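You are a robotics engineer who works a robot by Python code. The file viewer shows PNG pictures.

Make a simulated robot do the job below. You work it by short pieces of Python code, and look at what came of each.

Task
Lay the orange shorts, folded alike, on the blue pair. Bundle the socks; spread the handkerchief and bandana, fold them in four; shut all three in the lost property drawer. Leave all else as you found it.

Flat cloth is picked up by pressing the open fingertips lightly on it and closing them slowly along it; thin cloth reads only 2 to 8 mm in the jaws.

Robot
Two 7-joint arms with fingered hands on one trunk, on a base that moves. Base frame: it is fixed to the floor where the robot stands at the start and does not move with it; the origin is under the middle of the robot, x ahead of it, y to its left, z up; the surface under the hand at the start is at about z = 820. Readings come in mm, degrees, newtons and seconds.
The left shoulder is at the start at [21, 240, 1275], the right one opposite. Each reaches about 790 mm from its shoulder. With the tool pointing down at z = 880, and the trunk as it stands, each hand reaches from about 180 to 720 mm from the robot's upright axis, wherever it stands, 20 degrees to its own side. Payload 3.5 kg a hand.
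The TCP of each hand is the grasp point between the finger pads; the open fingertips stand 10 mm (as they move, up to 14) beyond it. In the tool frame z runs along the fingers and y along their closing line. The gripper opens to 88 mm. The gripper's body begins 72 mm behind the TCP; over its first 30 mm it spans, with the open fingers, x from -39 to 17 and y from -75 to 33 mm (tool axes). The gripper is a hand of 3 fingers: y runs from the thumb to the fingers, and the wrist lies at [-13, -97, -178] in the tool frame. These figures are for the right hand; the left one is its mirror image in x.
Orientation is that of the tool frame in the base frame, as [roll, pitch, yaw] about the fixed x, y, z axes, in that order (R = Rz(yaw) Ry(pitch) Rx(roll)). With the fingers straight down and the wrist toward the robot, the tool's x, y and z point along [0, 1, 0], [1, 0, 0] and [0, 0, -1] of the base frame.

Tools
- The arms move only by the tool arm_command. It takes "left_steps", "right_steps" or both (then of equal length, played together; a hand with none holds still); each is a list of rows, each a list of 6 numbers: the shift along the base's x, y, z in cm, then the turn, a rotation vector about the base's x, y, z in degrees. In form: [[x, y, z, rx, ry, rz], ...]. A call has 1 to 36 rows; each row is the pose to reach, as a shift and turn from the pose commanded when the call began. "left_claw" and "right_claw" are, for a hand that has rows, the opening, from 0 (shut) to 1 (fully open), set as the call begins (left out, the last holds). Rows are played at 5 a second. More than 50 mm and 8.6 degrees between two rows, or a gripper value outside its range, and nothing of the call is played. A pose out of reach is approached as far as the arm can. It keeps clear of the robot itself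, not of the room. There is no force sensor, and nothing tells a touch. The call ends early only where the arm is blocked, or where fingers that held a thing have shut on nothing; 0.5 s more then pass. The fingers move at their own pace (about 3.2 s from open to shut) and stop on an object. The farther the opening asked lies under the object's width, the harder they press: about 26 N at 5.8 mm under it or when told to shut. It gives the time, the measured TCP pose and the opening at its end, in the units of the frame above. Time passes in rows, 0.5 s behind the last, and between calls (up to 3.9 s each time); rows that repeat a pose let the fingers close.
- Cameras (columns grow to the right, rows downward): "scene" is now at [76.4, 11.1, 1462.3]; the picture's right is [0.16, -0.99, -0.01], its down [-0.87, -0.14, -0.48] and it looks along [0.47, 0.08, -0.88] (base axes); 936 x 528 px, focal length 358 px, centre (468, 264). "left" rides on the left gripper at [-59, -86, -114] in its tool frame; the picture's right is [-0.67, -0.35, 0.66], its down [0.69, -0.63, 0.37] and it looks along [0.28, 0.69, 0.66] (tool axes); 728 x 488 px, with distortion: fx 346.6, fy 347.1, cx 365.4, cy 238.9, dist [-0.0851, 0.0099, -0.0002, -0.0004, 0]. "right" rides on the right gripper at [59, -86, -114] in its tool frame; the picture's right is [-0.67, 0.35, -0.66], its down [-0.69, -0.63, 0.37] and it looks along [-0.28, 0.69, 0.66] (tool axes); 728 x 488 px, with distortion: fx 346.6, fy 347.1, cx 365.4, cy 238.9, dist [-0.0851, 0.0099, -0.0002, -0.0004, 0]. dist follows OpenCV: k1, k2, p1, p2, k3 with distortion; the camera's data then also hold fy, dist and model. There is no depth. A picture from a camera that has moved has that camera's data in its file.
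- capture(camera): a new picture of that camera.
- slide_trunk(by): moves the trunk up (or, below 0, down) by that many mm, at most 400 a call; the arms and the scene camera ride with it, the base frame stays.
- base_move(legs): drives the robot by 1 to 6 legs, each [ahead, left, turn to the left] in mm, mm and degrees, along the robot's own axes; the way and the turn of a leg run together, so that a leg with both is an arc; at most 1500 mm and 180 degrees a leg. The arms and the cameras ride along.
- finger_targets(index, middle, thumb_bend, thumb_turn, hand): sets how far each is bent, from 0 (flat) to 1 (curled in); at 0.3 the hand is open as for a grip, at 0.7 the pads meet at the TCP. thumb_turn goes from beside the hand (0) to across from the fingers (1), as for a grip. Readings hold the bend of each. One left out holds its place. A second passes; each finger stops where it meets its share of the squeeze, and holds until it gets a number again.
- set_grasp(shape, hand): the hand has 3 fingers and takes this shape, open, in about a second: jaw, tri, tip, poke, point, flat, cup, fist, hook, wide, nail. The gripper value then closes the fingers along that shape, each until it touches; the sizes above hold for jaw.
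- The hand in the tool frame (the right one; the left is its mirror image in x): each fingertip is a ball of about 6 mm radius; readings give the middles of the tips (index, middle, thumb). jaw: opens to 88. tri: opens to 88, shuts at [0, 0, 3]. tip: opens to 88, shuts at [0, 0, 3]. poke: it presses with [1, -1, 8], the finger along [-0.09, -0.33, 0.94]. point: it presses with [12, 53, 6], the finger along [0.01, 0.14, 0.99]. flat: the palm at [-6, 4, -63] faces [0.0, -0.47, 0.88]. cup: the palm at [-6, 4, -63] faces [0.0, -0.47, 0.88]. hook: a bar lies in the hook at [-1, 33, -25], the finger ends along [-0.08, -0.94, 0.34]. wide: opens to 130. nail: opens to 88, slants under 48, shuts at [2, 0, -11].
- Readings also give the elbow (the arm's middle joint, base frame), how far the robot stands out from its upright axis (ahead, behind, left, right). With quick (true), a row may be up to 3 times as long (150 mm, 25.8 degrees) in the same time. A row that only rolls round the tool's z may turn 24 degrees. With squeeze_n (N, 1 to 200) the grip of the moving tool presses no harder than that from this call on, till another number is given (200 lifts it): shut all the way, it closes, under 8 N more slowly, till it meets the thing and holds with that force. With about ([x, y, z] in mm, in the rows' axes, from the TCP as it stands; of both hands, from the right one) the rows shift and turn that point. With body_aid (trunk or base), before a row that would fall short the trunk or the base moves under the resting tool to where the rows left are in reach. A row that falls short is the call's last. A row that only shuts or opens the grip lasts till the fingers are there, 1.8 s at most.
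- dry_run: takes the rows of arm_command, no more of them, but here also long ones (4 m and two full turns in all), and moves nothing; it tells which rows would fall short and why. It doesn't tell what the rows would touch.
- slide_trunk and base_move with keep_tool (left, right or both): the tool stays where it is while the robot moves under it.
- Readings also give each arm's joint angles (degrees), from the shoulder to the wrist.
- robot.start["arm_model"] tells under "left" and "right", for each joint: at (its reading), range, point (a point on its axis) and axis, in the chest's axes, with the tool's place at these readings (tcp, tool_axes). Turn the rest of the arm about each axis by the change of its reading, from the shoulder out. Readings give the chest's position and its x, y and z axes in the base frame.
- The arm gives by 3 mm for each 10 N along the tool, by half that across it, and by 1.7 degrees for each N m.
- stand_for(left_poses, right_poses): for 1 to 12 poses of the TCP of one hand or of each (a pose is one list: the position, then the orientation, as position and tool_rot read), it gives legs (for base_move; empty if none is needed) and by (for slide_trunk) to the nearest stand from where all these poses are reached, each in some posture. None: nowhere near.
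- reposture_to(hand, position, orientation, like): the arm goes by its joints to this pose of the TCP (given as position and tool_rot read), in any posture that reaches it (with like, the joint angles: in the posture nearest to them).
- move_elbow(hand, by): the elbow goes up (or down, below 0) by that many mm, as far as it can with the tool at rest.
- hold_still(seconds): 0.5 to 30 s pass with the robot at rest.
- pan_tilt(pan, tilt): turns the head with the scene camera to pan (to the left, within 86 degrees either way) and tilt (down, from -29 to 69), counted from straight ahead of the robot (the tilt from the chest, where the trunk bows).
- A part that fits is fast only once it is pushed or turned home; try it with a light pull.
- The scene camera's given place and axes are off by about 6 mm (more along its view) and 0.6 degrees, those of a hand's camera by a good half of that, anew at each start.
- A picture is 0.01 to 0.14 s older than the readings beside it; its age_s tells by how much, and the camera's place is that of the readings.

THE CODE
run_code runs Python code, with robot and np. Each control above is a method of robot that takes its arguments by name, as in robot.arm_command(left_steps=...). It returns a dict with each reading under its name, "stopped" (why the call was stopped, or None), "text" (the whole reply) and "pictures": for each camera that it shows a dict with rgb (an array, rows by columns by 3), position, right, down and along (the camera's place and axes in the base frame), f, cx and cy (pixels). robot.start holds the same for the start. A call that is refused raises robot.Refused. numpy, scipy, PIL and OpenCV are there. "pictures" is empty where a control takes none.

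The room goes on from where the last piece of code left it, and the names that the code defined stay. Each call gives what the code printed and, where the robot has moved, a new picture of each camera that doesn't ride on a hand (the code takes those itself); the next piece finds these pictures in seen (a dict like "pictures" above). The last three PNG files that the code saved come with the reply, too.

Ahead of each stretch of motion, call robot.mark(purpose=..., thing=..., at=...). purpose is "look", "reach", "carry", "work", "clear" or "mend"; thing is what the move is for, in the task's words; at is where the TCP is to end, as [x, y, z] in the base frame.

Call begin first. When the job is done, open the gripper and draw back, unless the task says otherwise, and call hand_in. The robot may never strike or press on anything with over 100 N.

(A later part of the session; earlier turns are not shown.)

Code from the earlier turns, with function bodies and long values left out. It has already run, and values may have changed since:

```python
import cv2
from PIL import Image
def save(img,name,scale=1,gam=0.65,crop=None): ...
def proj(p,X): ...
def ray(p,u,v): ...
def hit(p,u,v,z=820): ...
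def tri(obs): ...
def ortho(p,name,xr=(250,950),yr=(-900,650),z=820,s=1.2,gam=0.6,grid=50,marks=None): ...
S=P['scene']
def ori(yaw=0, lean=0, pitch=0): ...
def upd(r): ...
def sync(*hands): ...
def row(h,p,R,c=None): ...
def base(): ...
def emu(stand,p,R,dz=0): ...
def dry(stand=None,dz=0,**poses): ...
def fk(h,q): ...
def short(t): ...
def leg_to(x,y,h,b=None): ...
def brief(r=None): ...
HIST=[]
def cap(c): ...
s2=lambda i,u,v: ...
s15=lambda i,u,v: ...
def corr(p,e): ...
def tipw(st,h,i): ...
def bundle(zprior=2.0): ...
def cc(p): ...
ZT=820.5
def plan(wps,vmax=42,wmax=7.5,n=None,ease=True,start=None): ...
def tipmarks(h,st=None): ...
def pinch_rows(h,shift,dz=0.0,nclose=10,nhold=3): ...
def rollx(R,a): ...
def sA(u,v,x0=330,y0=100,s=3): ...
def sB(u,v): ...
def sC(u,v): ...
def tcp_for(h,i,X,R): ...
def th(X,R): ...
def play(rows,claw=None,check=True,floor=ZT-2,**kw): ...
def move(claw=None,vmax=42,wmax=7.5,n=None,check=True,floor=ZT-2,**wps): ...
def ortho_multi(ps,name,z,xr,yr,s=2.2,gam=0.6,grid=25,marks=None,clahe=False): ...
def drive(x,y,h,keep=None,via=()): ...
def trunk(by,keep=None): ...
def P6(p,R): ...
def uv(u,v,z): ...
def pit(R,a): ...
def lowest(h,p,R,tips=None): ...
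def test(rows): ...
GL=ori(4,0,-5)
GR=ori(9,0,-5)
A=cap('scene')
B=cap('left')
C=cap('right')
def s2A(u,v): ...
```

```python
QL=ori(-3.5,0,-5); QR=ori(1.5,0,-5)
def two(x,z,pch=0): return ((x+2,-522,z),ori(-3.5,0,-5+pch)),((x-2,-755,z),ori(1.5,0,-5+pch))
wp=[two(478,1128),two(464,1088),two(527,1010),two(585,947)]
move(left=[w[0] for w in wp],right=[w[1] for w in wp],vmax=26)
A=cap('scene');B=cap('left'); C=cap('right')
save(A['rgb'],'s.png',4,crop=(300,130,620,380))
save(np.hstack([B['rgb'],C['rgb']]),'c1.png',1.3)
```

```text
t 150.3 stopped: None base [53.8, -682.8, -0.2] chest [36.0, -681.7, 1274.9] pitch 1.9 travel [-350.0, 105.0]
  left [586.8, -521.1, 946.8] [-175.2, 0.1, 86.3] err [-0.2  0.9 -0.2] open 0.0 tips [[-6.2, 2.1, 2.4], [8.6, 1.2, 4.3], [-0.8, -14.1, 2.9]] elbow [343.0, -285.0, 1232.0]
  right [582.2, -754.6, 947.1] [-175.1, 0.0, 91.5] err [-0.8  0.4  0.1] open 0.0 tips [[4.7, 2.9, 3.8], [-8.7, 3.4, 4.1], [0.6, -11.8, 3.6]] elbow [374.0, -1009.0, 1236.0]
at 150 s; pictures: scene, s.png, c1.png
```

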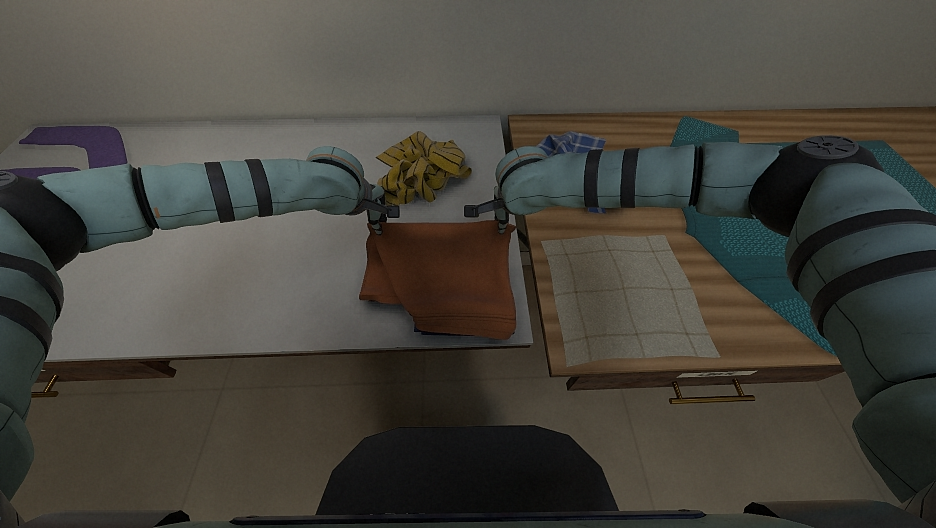

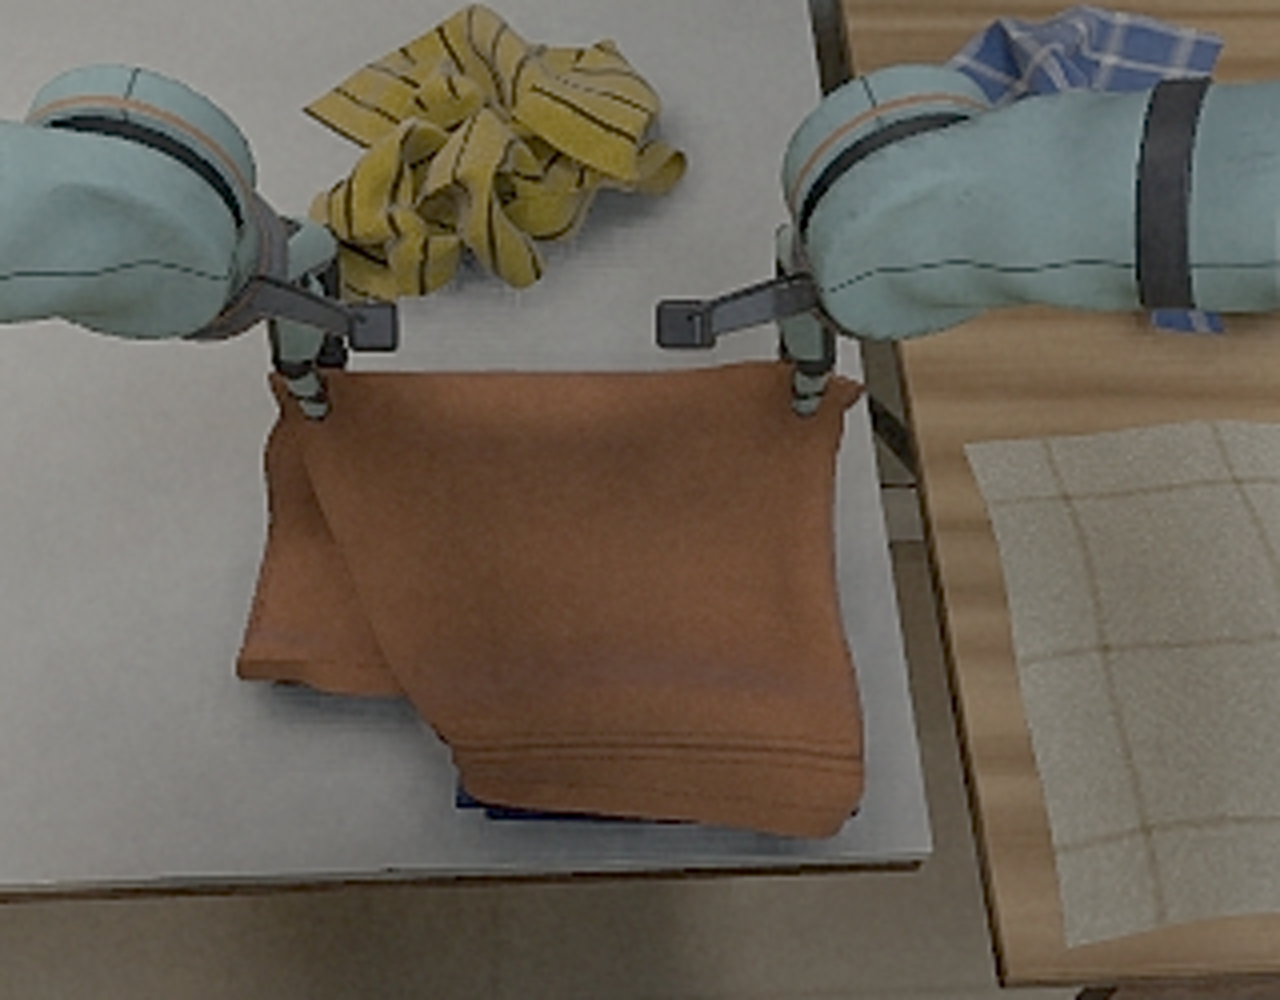

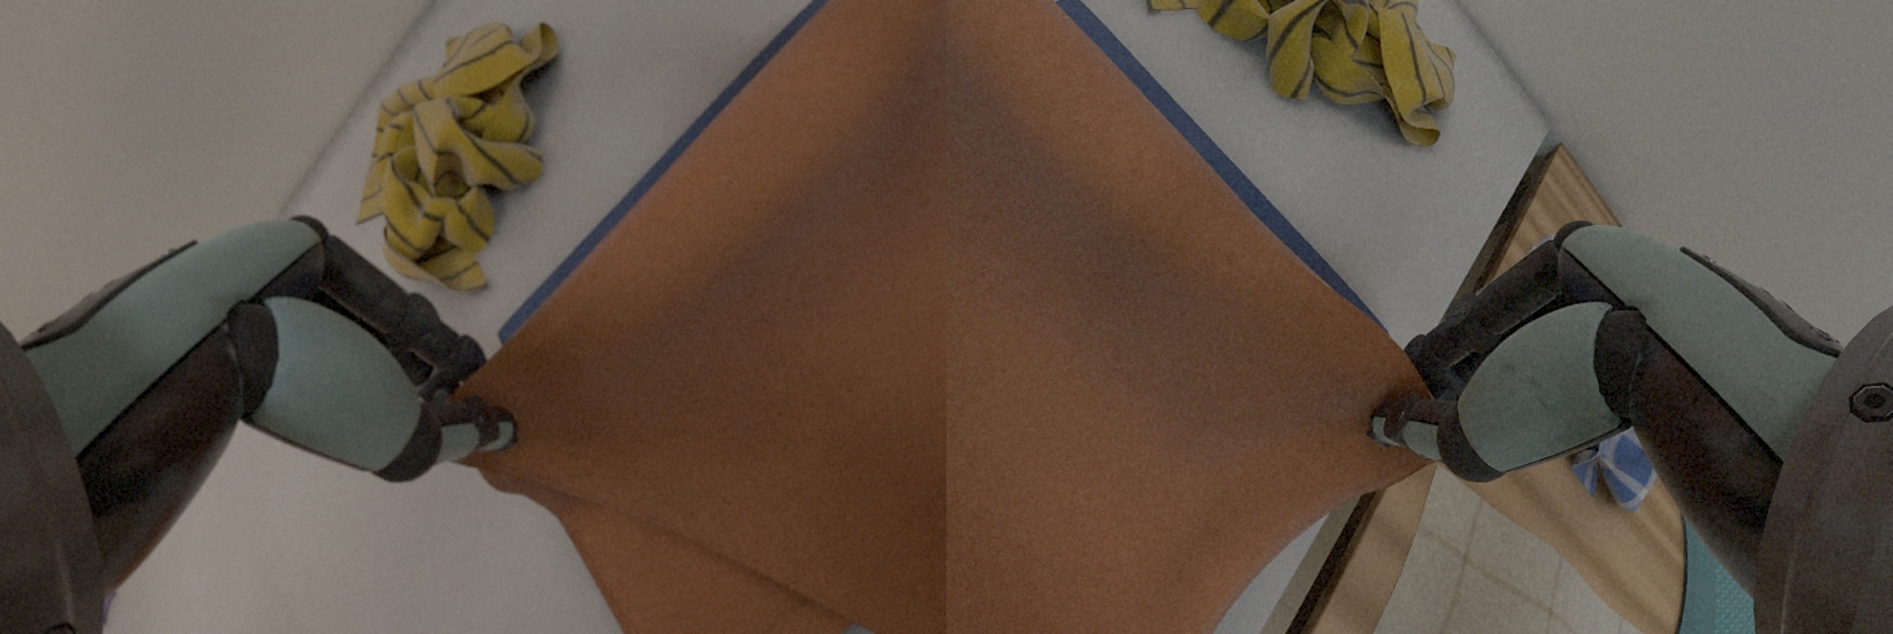

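```python
wp=[two(625,900,-8),two(657,855,-18)]
move(left=[w[0] for w in wp],right=[w[1] for w in wp],vmax=24)
robot.mark(purpose="clear",thing="orange shorts on the blue pair",at=[640,-755,980])
rl=[];rr=[]
for i in range(7):
    l,r_=two(657+4.2*(i+1),855+1.3*(i+1),-18+1.5*(i+1)); rl.append((np.array(l[0],float),l[1])); rr.append((np.array(r_[0],float),r_[1]))
wp=[two(688,905,0),two(650,985,5)]
w=plan({'left':[x[0] for x in wp],'right':[x[1] for x in wp]},start={'left':rl[-1],'right':rr[-1]},vmax=34)
print(test({'left':rl+w['left'],'right':rr+w['right']}))
play({'left':rl+w['left'],'right':rr+w['right']},claw={'left':0.5,'right':0.5})
A=cap('scene');B=cap('left'); C=cap('right')
save(A['rgb'],'s.png',4,crop=(300,130,620,380))
save(np.hstack([B['rgb'],C['rgb']]),'c1.png',1.3)
```

```text
NOT PLAYED: left hand would fall short: row 7 (row 7: the arm is stretched; short by 4.0 mm and 1.0 degrees; the last pose is in reach with the trunk moved by -100.0 mm; with body_aid the robot looks for a place from which the rows are in reach)
right hand would fall short: row 6, 7 (row 6: the arm is stretched; short by 8.0 mm and 2.0 degrees; the last pose is in reach with the trunk moved by -150.0 mm; with body_aid the robot looks for a place from which the rows are in reach)
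left fingertips at the last pose, as now bent (base frame): [[659.0, -528.0, 851.0], [658.0, -513.0, 851.0], [644.0, -522.0, 857.0]]
right fingertips at the last pose, as now bent (base frame): [[655.0, -750.0, 850.0], [656.0, -764.0, 850.0], [642.0, -754.0, 857.0]]
left hand would fall short: row 1, 2 (row 1: the arm is stretched; short by 3.0 mm and 0.0 degrees; another posture of the arm reaches the last pose | right hand would fall short: row 1, 2, 3, 4, 5, 6, 7, 8 (row 1: the arm is stretched; short by 14.0 mm and 2.0 degrees; another posture of the arm reaches the last pose
NOT PLAYED: left hand would fall short: row 1, 2 (row 1: the arm is stretched; short by 3.0 mm and 0.0 degrees; another posture of the arm reaches the last pose; with body_aid the robot looks for a place from which the rows are in reach)
right hand would fall short: row 1, 2, 3, 4, 5, 6, 7, 8 (row 1: the arm is stretched; short by 14.0 mm and 2.0 degrees; another posture of the arm reaches the last pose; with body_aid the robot looks for a place from which the rows are in reach)
left fingertips at the last pose, as now bent (base frame): [[653.0, -528.0, 982.0], [653.0, -513.0, 981.0], [637.0, -522.0, 982.0]]
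right fingertips at the last pose, as now bent (base frame): [[650.0, -749.0, 981.0], [651.0, -763.0, 981.0], [635.0, -754.0, 982.0]]
at 150 s; pictures: scene, s.png, c1.png
```

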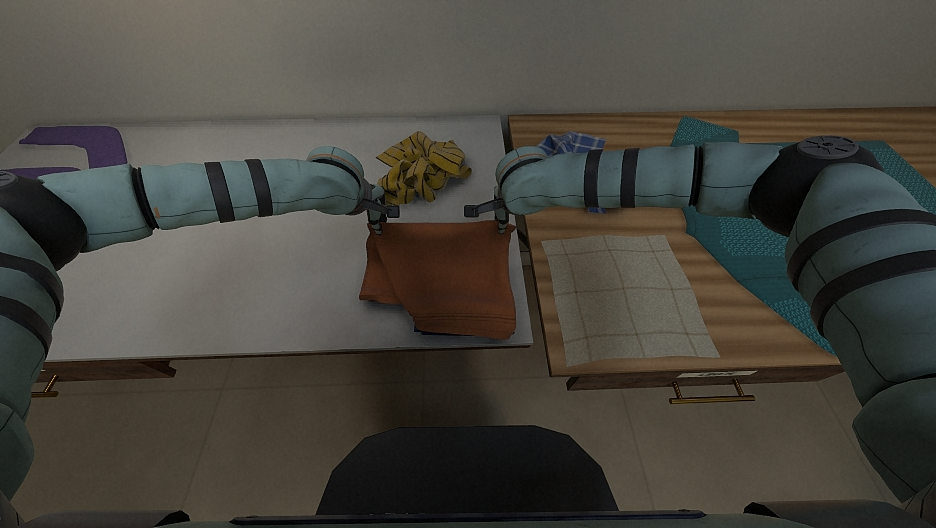

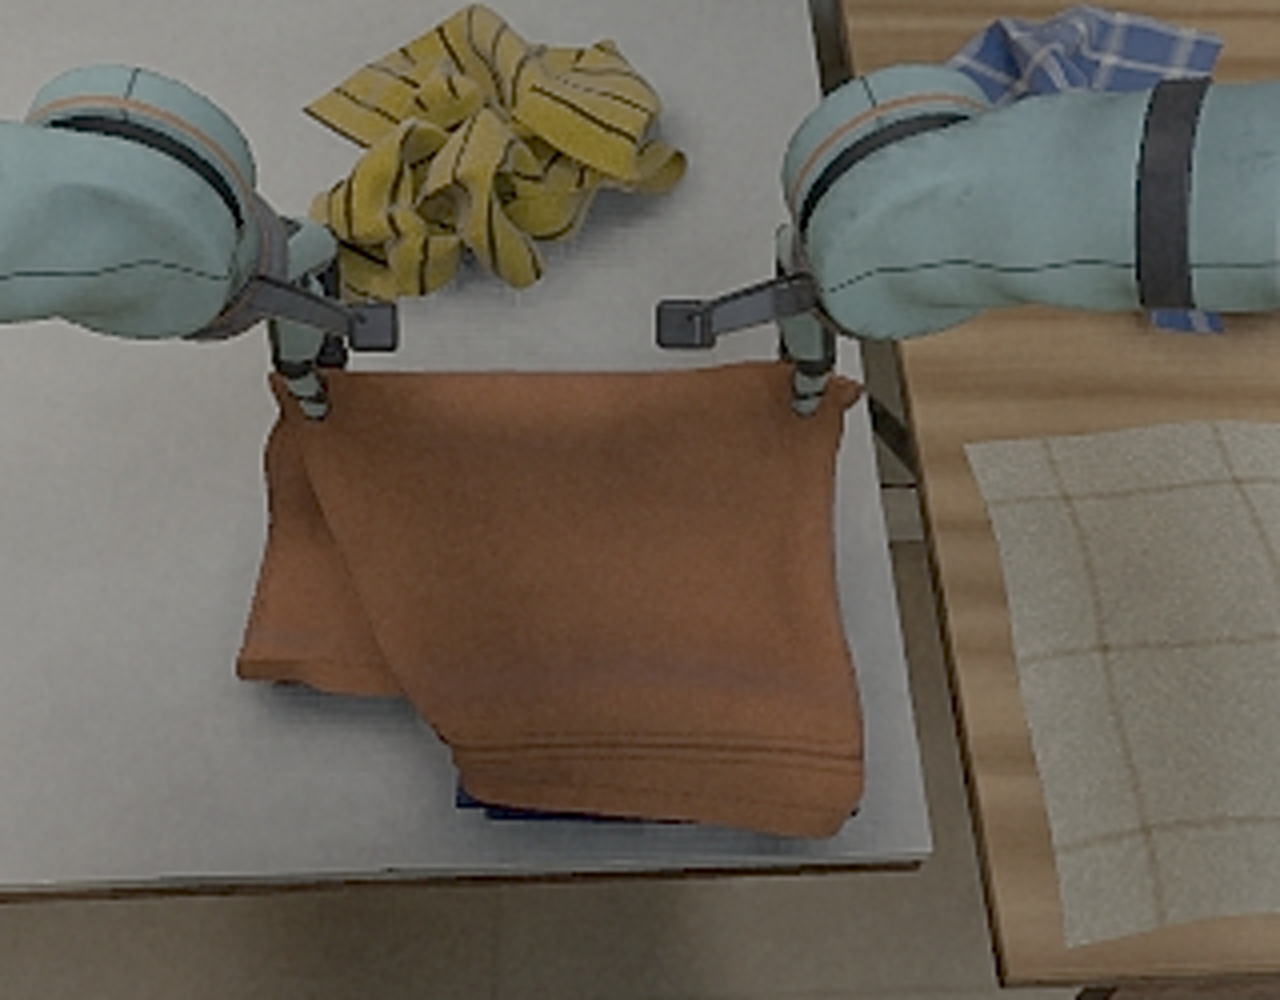

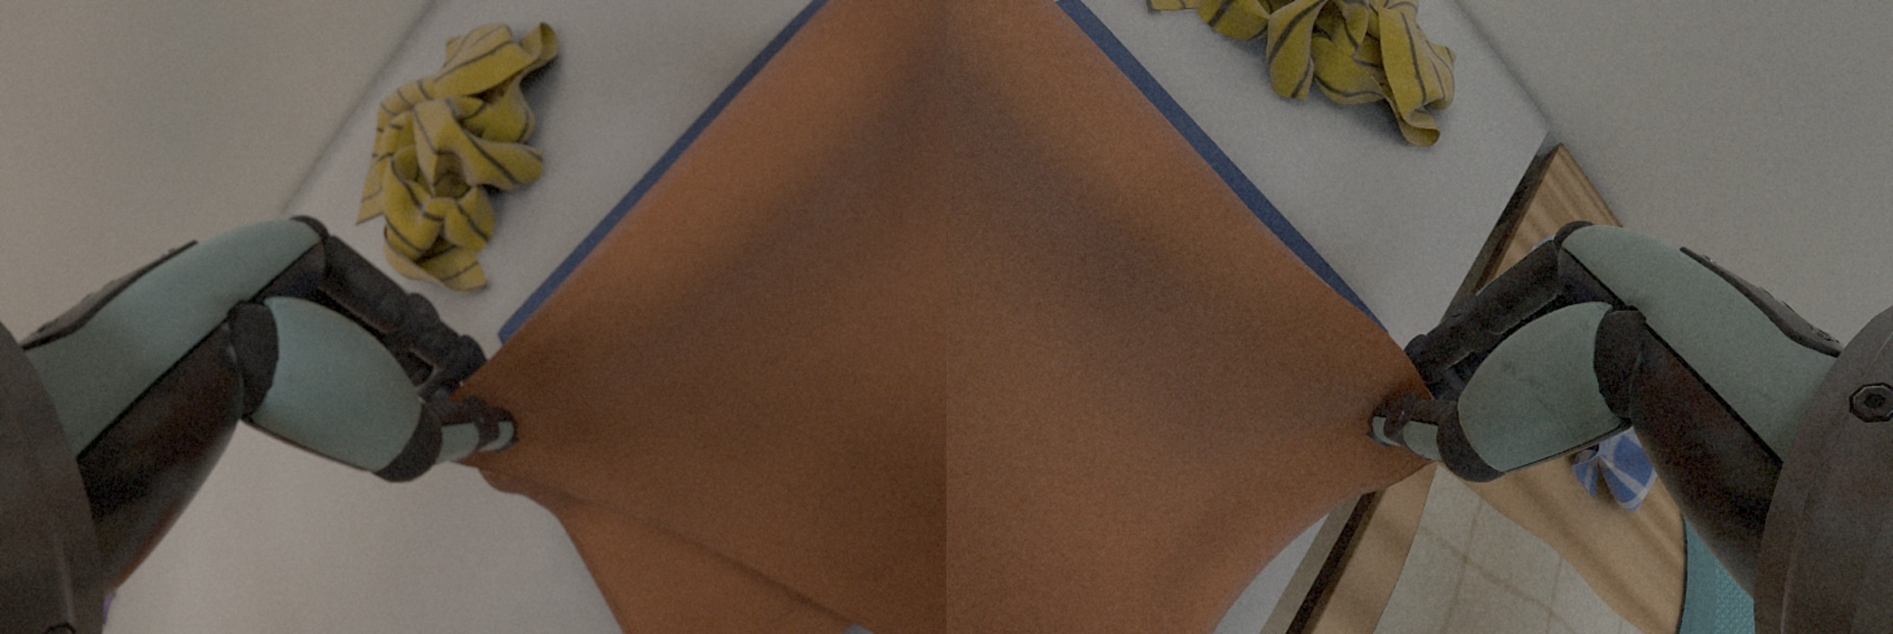

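```python
_play2=play
class NotPlayed(Exception): pass
def play(rows,claw=None,check=True,floor=ZT-2,**kw):
    r=_play2(rows,claw,check,floor,**kw)
    if r is None: raise NotPlayed()
    if r['stopped']: raise NotPlayed('stopped')
    return r
wp=[two(625,900,0),two(657,853,0)]
w1=plan({'left':[w[0] for w in wp],'right':[w[1] for w in wp]},vmax=24)
rl=[];rr=[]
for i in range(7):
    l,r_=two(657+3.4*(i+1),853+1.6*(i+1),0.7*(i+1)); rl.append((np.array(l[0],float),l[1])); rr.append((np.array(r_[0],float),r_[1]))
wp=[two(684,905,6),two(650,985,8)]
w=plan({'left':[x[0] for x in wp],'right':[x[1] for x in wp]},start={'left':rl[-1],'right':rr[-1]},vmax=34)
t=test({'left':w1['left']+rl+w['left'],'right':w1['right']+rr+w['right']}); print(t)
assert 'every row' in t
robot.mark(purpose="carry",thing="orange shorts onto the blue pair",at=[655,-755,853])
play(w1)
robot.mark(purpose="clear",thing="orange shorts on the blue pair",at=[648,-755,985])
play({'left':rl+w['left'],'right':rr+w['right']},claw={'left':0.56,'right':0.56})
A=cap('scene');B=cap('left'); C=cap('right')
save(A['rgb'],'s.png',4,crop=(300,130,620,380))
save(np.hstack([B['rgb'],C['rgb']]),'c1.png',1.3)
```

```text
every row is in reach
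t 152.3 stopped: None base [53.8, -682.8, -0.2] chest [33.3, -681.9, 1275.0] pitch 1.8 travel [-350.0, 105.0]
  left [658.6, -521.2, 856.4] [-175.1, 0.1, 86.3] err [-0.4  0.8  3.4] open 0.0 tips [[-5.4, 1.5, 3.5], [8.7, -0.3, 4.3], [-0.8, -14.1, 2.9]] elbow [361.0, -365.0, 1173.0]
  right [654.1, -755.5, 855.0] [-175.1, 0.0, 91.5] err [-0.9 -0.5  2. ] open 0.0 tips [[4.7, 2.9, 3.8], [-8.7, 3.4, 4.1], [1.3, -10.7, 3.3]] elbow [368.0, -928.0, 1170.0]
t 156.0 stopped: None base [53.8, -682.8, -0.2] chest [35.9, -681.7, 1275.0] pitch 1.9 travel [-350.0, 105.0]
  left [651.0, -521.7, 984.8] [177.0, 0.1, 86.5] err [-1.   0.3 -0.2] open 48.9 tips [[-5.6, 31.0, 2.7], [8.6, 30.8, 2.7], [-0.4, -31.8, 2.2]] elbow [355.0, -302.0, 1245.0]
  right [647.1, -754.5, 984.9] [177.2, 0.0, 91.5] err [-0.9  0.5 -0.1] open 48.7 tips [[5.3, 30.7, 4.0], [-10.2, 30.9, 3.4], [0.3, -30.7, 2.3]] elbow [381.0, -994.0, 1249.0]
at 156 s; pictures: scene, s.png, c1.png
```

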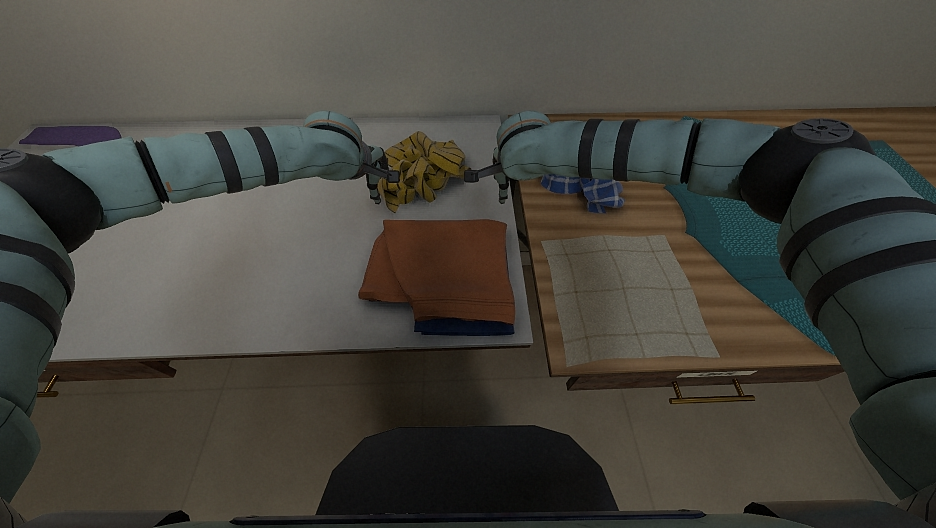

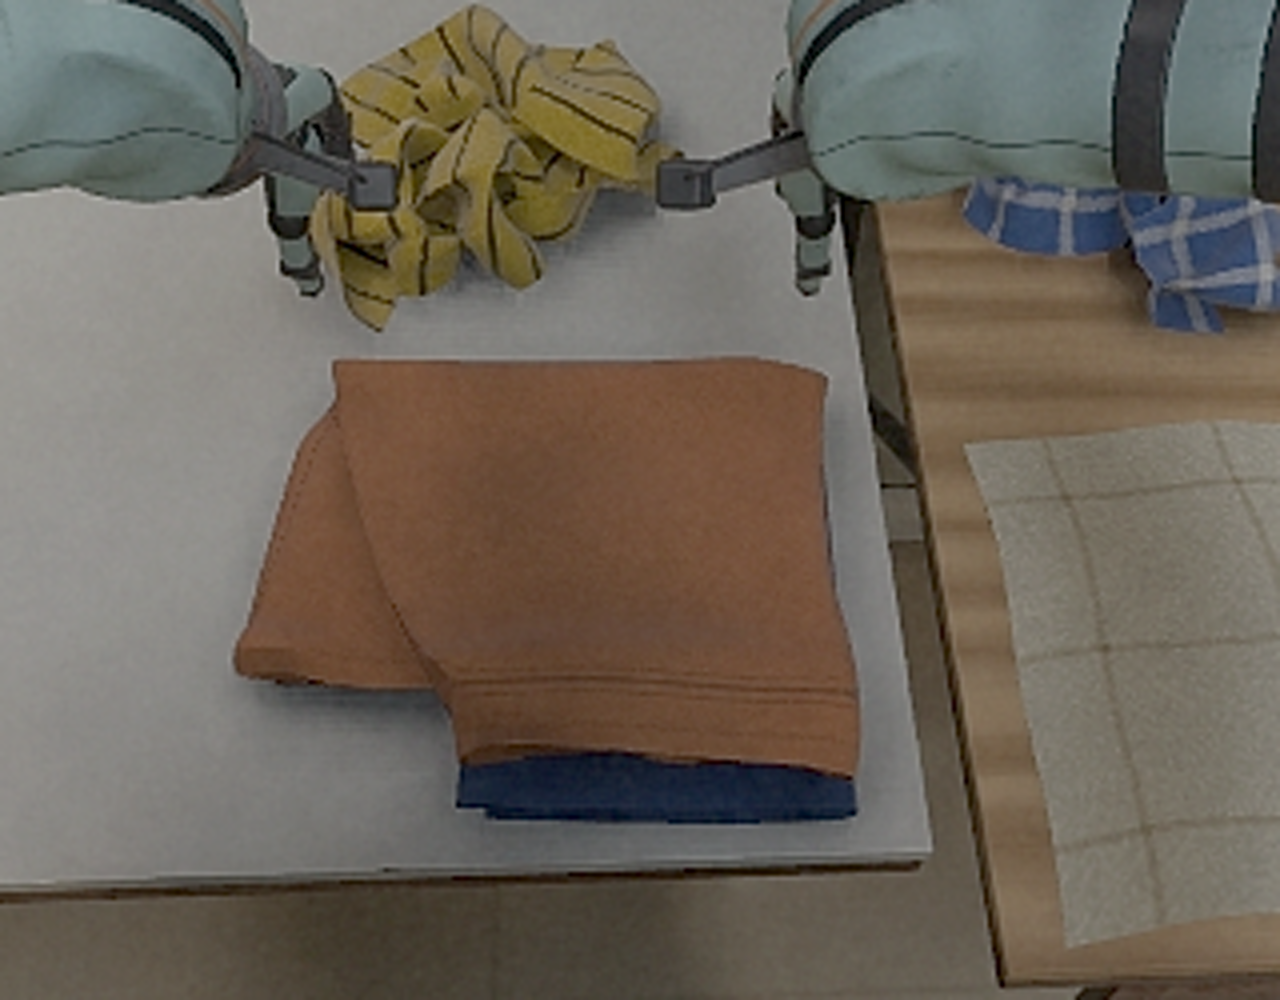

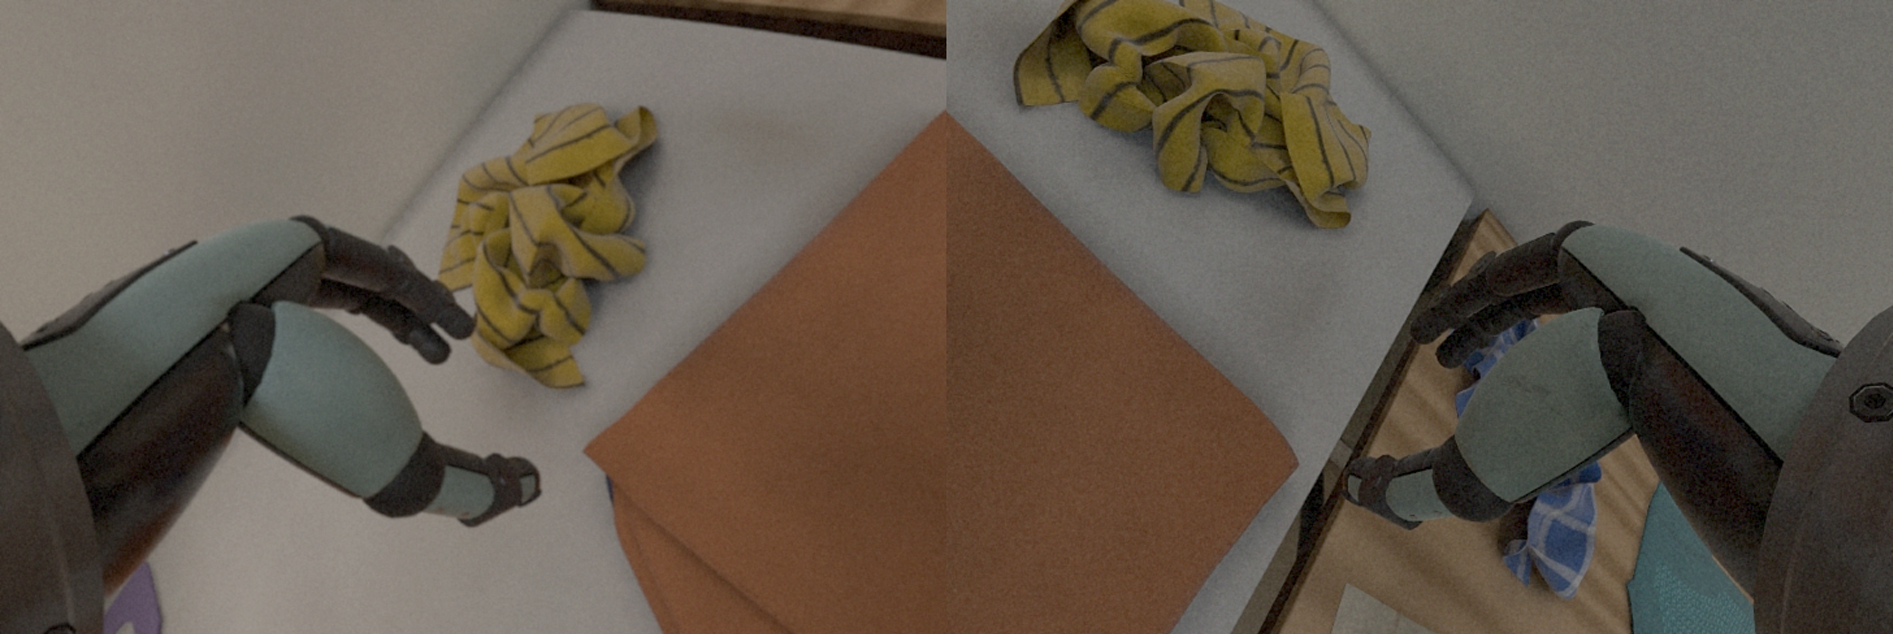

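```python
def s4A(u,v): return (cc(A),(u+.5)/4-.5+300,(v+.5)/4-.5+130)
print('far left',tri([s4A(333,361),sB(584,451)]))
print('far right',tri([s4A(827,380),sC(1298,464),sB(946,112)]))
for n,(u,v,z) in dict(oWR=(855,775,842),oWL=(462,762,842),oHem=(235,672,836),bWR=(857,815,826),bWL=(457,806,828)).items(): print(n,hit(*s4A(u,v),z).round())
ortho_multi([A],'o1.png',840,(370,1080),(-830,-380),s=1.8)
```

```text
far left (array([ 673.97105638, -501.2539653 ,  860.62488101]), [array([0.1, 0. ]), array([-0.3,  0.2])])
far right (array([ 691.94098728, -787.052792  ,  811.84051922]), [array([0.8, 1.8]), array([ -0.6, -11.4]), array([ 9.8, -4.6])])
oWR [ 425. -775.  842.]
oWL [ 435. -587.  842.]
oHem [ 489. -468.  836.]
bWR [ 411. -777.  826.]
bWL [ 418. -584.  828.]
at 156 s; pictures: o1.png
```

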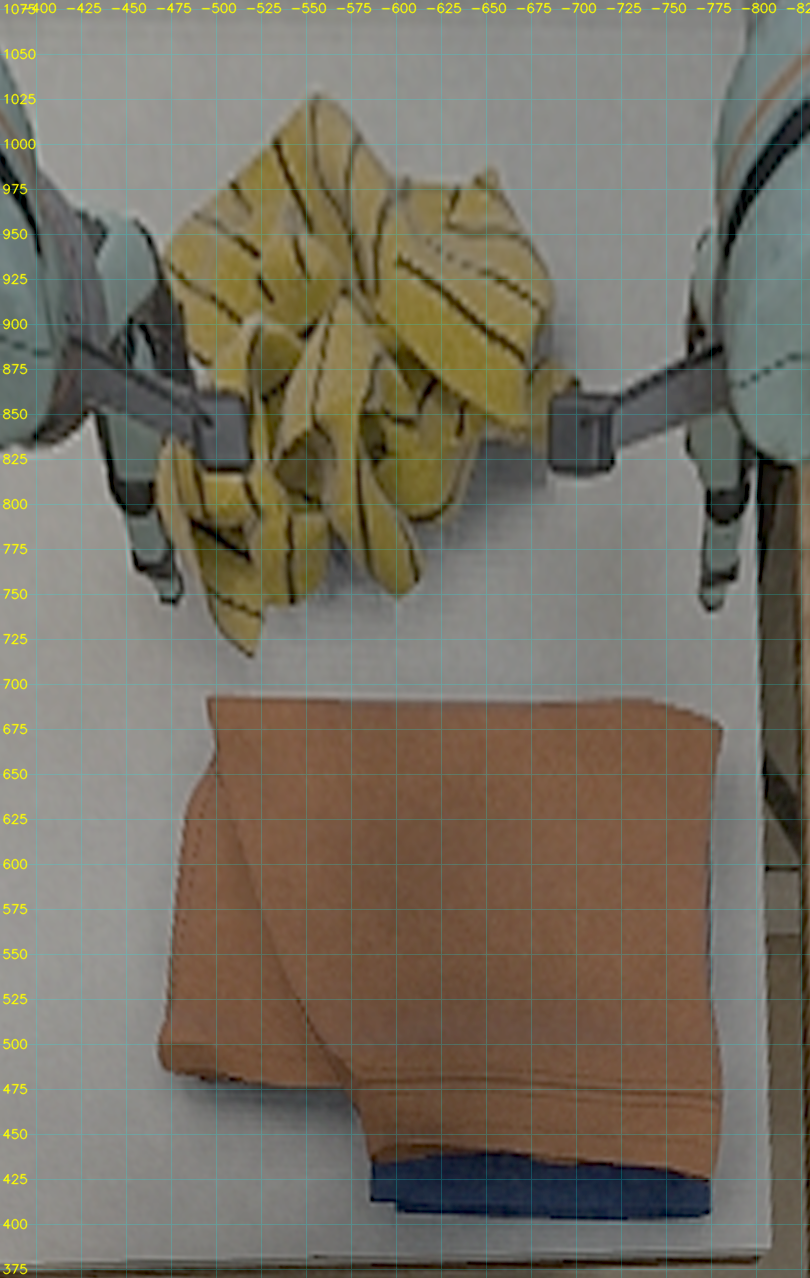

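```python
def big(p,crop,s,gam=0.6):
    a=p['rgb'][crop[1]:crop[3],crop[0]:crop[2]]; a=(255*(a/255.)**gam).astype(np.uint8)
    return cv2.resize(a,None,fx=s,fy=s,interpolation=cv2.INTER_LANCZOS4)
def avgcap(c,n=4):
    ps=[cap(c) for _ in range(n)]; p=dict(ps[-1]); p['rgb']=np.mean([q['rgb'].astype(float) for q in ps],0).astype(np.uint8); return p
B=avgcap('left');C=avgcap('right')
Image.fromarray(big(B,(325,65,520,310),5)).save('l.png')
Image.fromarray(big(C,(30,0,340,190),5)).save('r.png')
print([(i,p['cam'],p['st']['time_s']) for i,p in enumerate(HIST)][-22:])
k=[p for p in HIST if p['cam']=='scene' and abs(p['st']['time_s']-101.7)<0.5][0]
Image.fromarray(big(k,(760,5,936,180),6)).save('s.png')
```

```text
[(102, 'left', 137.2), (103, 'right', 137.2), (104, 'scene', 144.6), (105, 'left', 144.6), (106, 'right', 144.6), (107, 'scene', 150.3), (108, 'left', 150.3), (109, 'right', 150.3), (110, 'scene', 150.3), (111, 'left', 150.3), (112, 'right', 150.3), (113, 'scene', 156.0), (114, 'left', 156.0), (115, 'right', 156.0), (116, 'left', 156.0), (117, 'left', 156.0), (118, 'left', 156.0), (119, 'left', 156.0), (120, 'right', 156.0), (121, 'right', 156.0), (122, 'right', 156.0), (123, 'right', 156.0)]
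at 156 s; pictures: l.png, r.png, s.png
```

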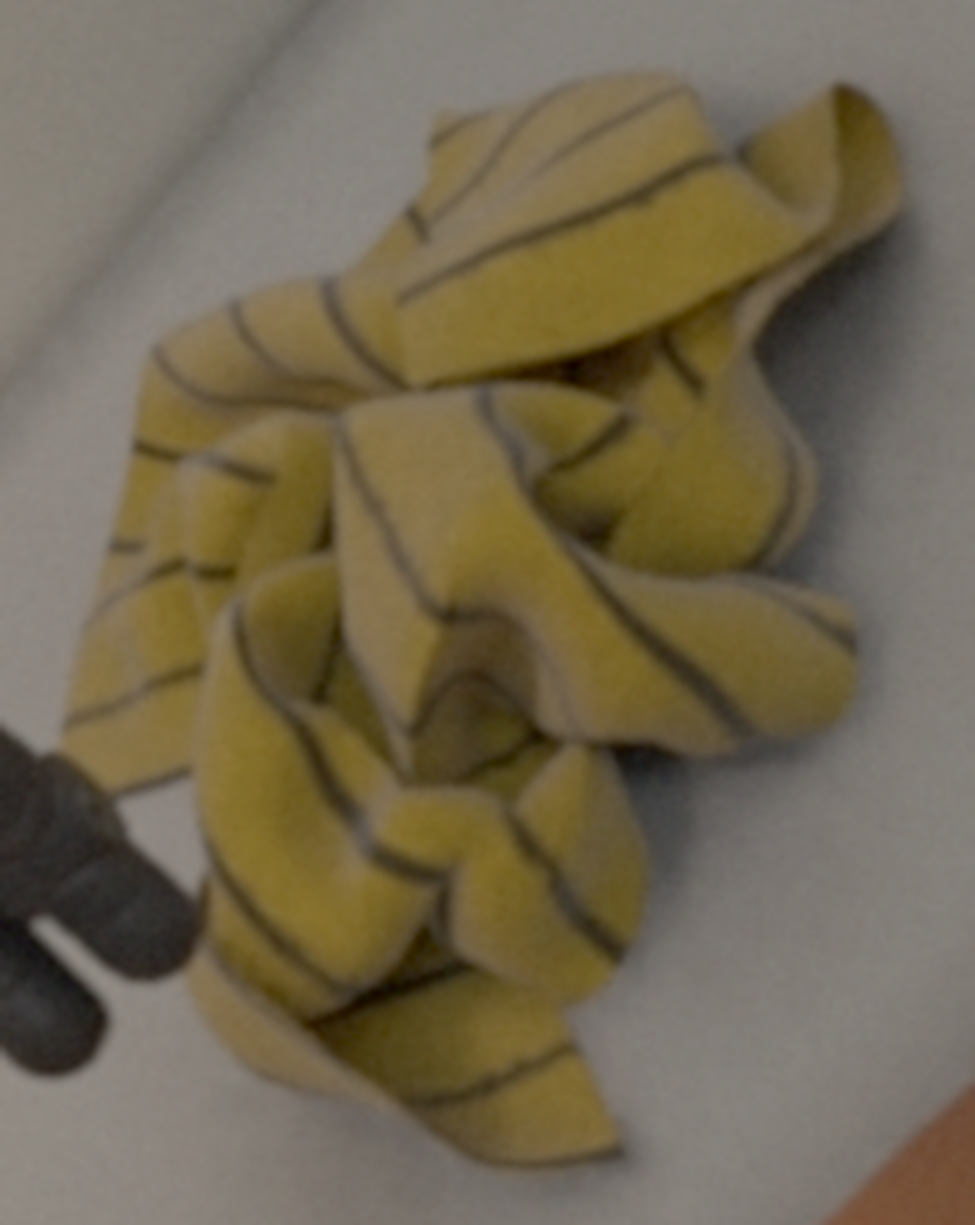

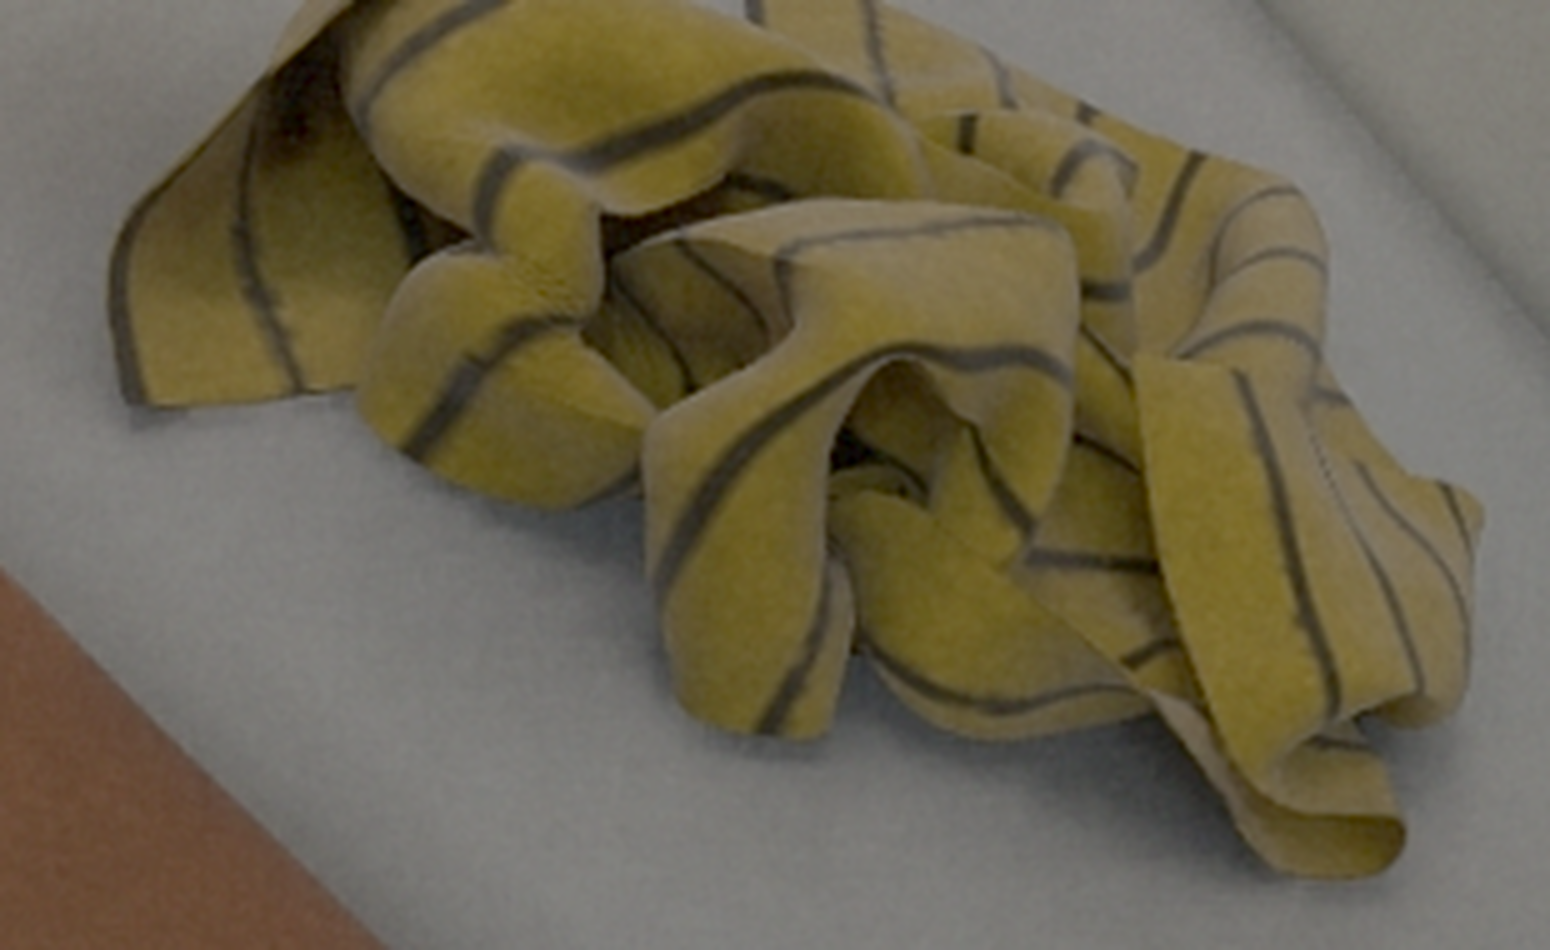

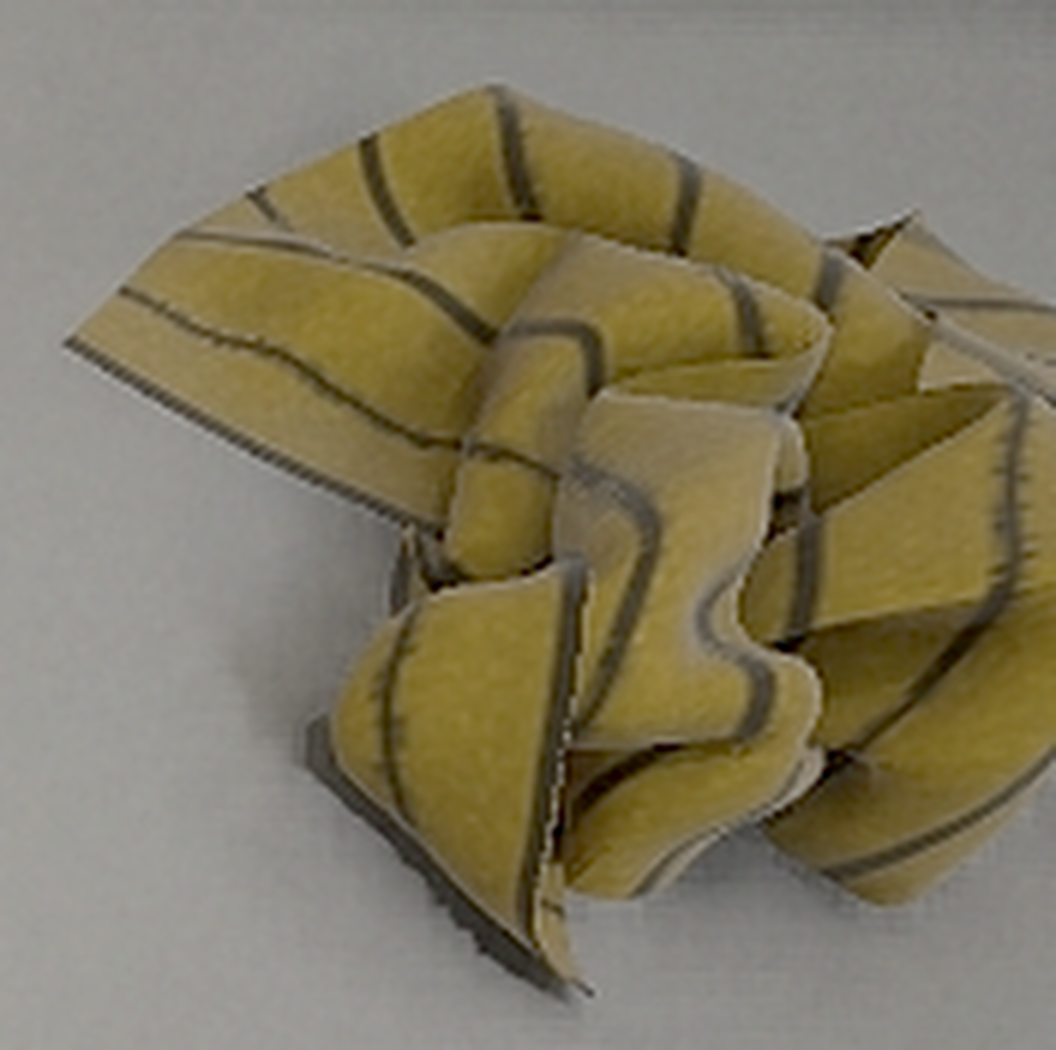

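```python
sc=[p for p in HIST if p['cam']=='scene']
def at(t): return cc([p for p in sc if abs(p['st']['time_s']-t)<1.6][0])
print([round(p['st']['time_s']) for p in sc])
a1=cc(HIST[4]);a2=at(24.4);a3=at(37.3);a4=at(137.2)
print('marble near',tri([(cc(S),281/2,712/2),(a1,387/2,485/2),(a2,427/2,519/2),(a3,497/2,561/2),(a4,221/2,794/2)]))
print('marble far',tri([(a1,199/2,305/2),(a2,230/2,332/2),(a3,298/2,360/2)]))
print('room corner',tri([(a1,243/2,62/2),(a3,318/2,82/2)]))
print('table far left',tri([(a1,793/2,134/2),(a3,1010/2,218/2),(cc(S),660/2,102/2)]))
for yl,yr in [(0,0),(-30,0),(-50,-10)]:
    print(yl,yr,robot.stand_for(left_poses=[P6((1040,535,831),ori(yl)),P6((855,535,850),ori(yl))],right_poses=[P6((885,265,831),ori(yr)),P6((700,265,850),ori(yr))])['text'].replace('\n',' '))
ortho_multi([dict(a3,cam='none')] if False else [[p for p in sc if abs(p['st']['time_s']-37.3)<1.6][0],[p for p in sc if abs(p['st']['time_s']-98.6)<1.6][0]],'o1.png',824,(620,1130),(170,620),s=2)
```

```text
[0, 0, 11, 14, 19, 22, 24, 37, 37, 40, 42, 46, 49, 53, 60, 62, 62, 65, 71, 74, 82, 86, 90, 99, 102, 110, 113, 116, 121, 121, 126, 137, 145, 150, 150, 156]
marble near (array([ 236.86282887, 1392.6562156 ,    7.36603207]), [array([0.4, 0.1]), array([ 0.2, -0.3]), array([-0.4,  0.2]), array([ 0.3, -0.3]), array([-0.2,  0.3])])
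marble far (array([ 220.58028258, 2144.08514329,  202.59364963]), [array([ 0.4, -0.1]), array([-0.3, -0.1]), array([-0.2,  0.2])])
room corner (array([ 990.55215028, 4100.89086962,   39.72752999]), [array([ 0.2, -0.4]), array([-0.2,  0.4])])
table far left (array([1103.87676158,  600.8856655 ,  815.16697222]), [array([ 0.3, -0.1]), array([-1.4, -0.1]), array([ 1.2, -0.2])])
0 0 legs: None by: None
-30 0 legs: None by: None
-50 -10 legs: None by: None
at 156 s; pictures: scene, o1.png
```

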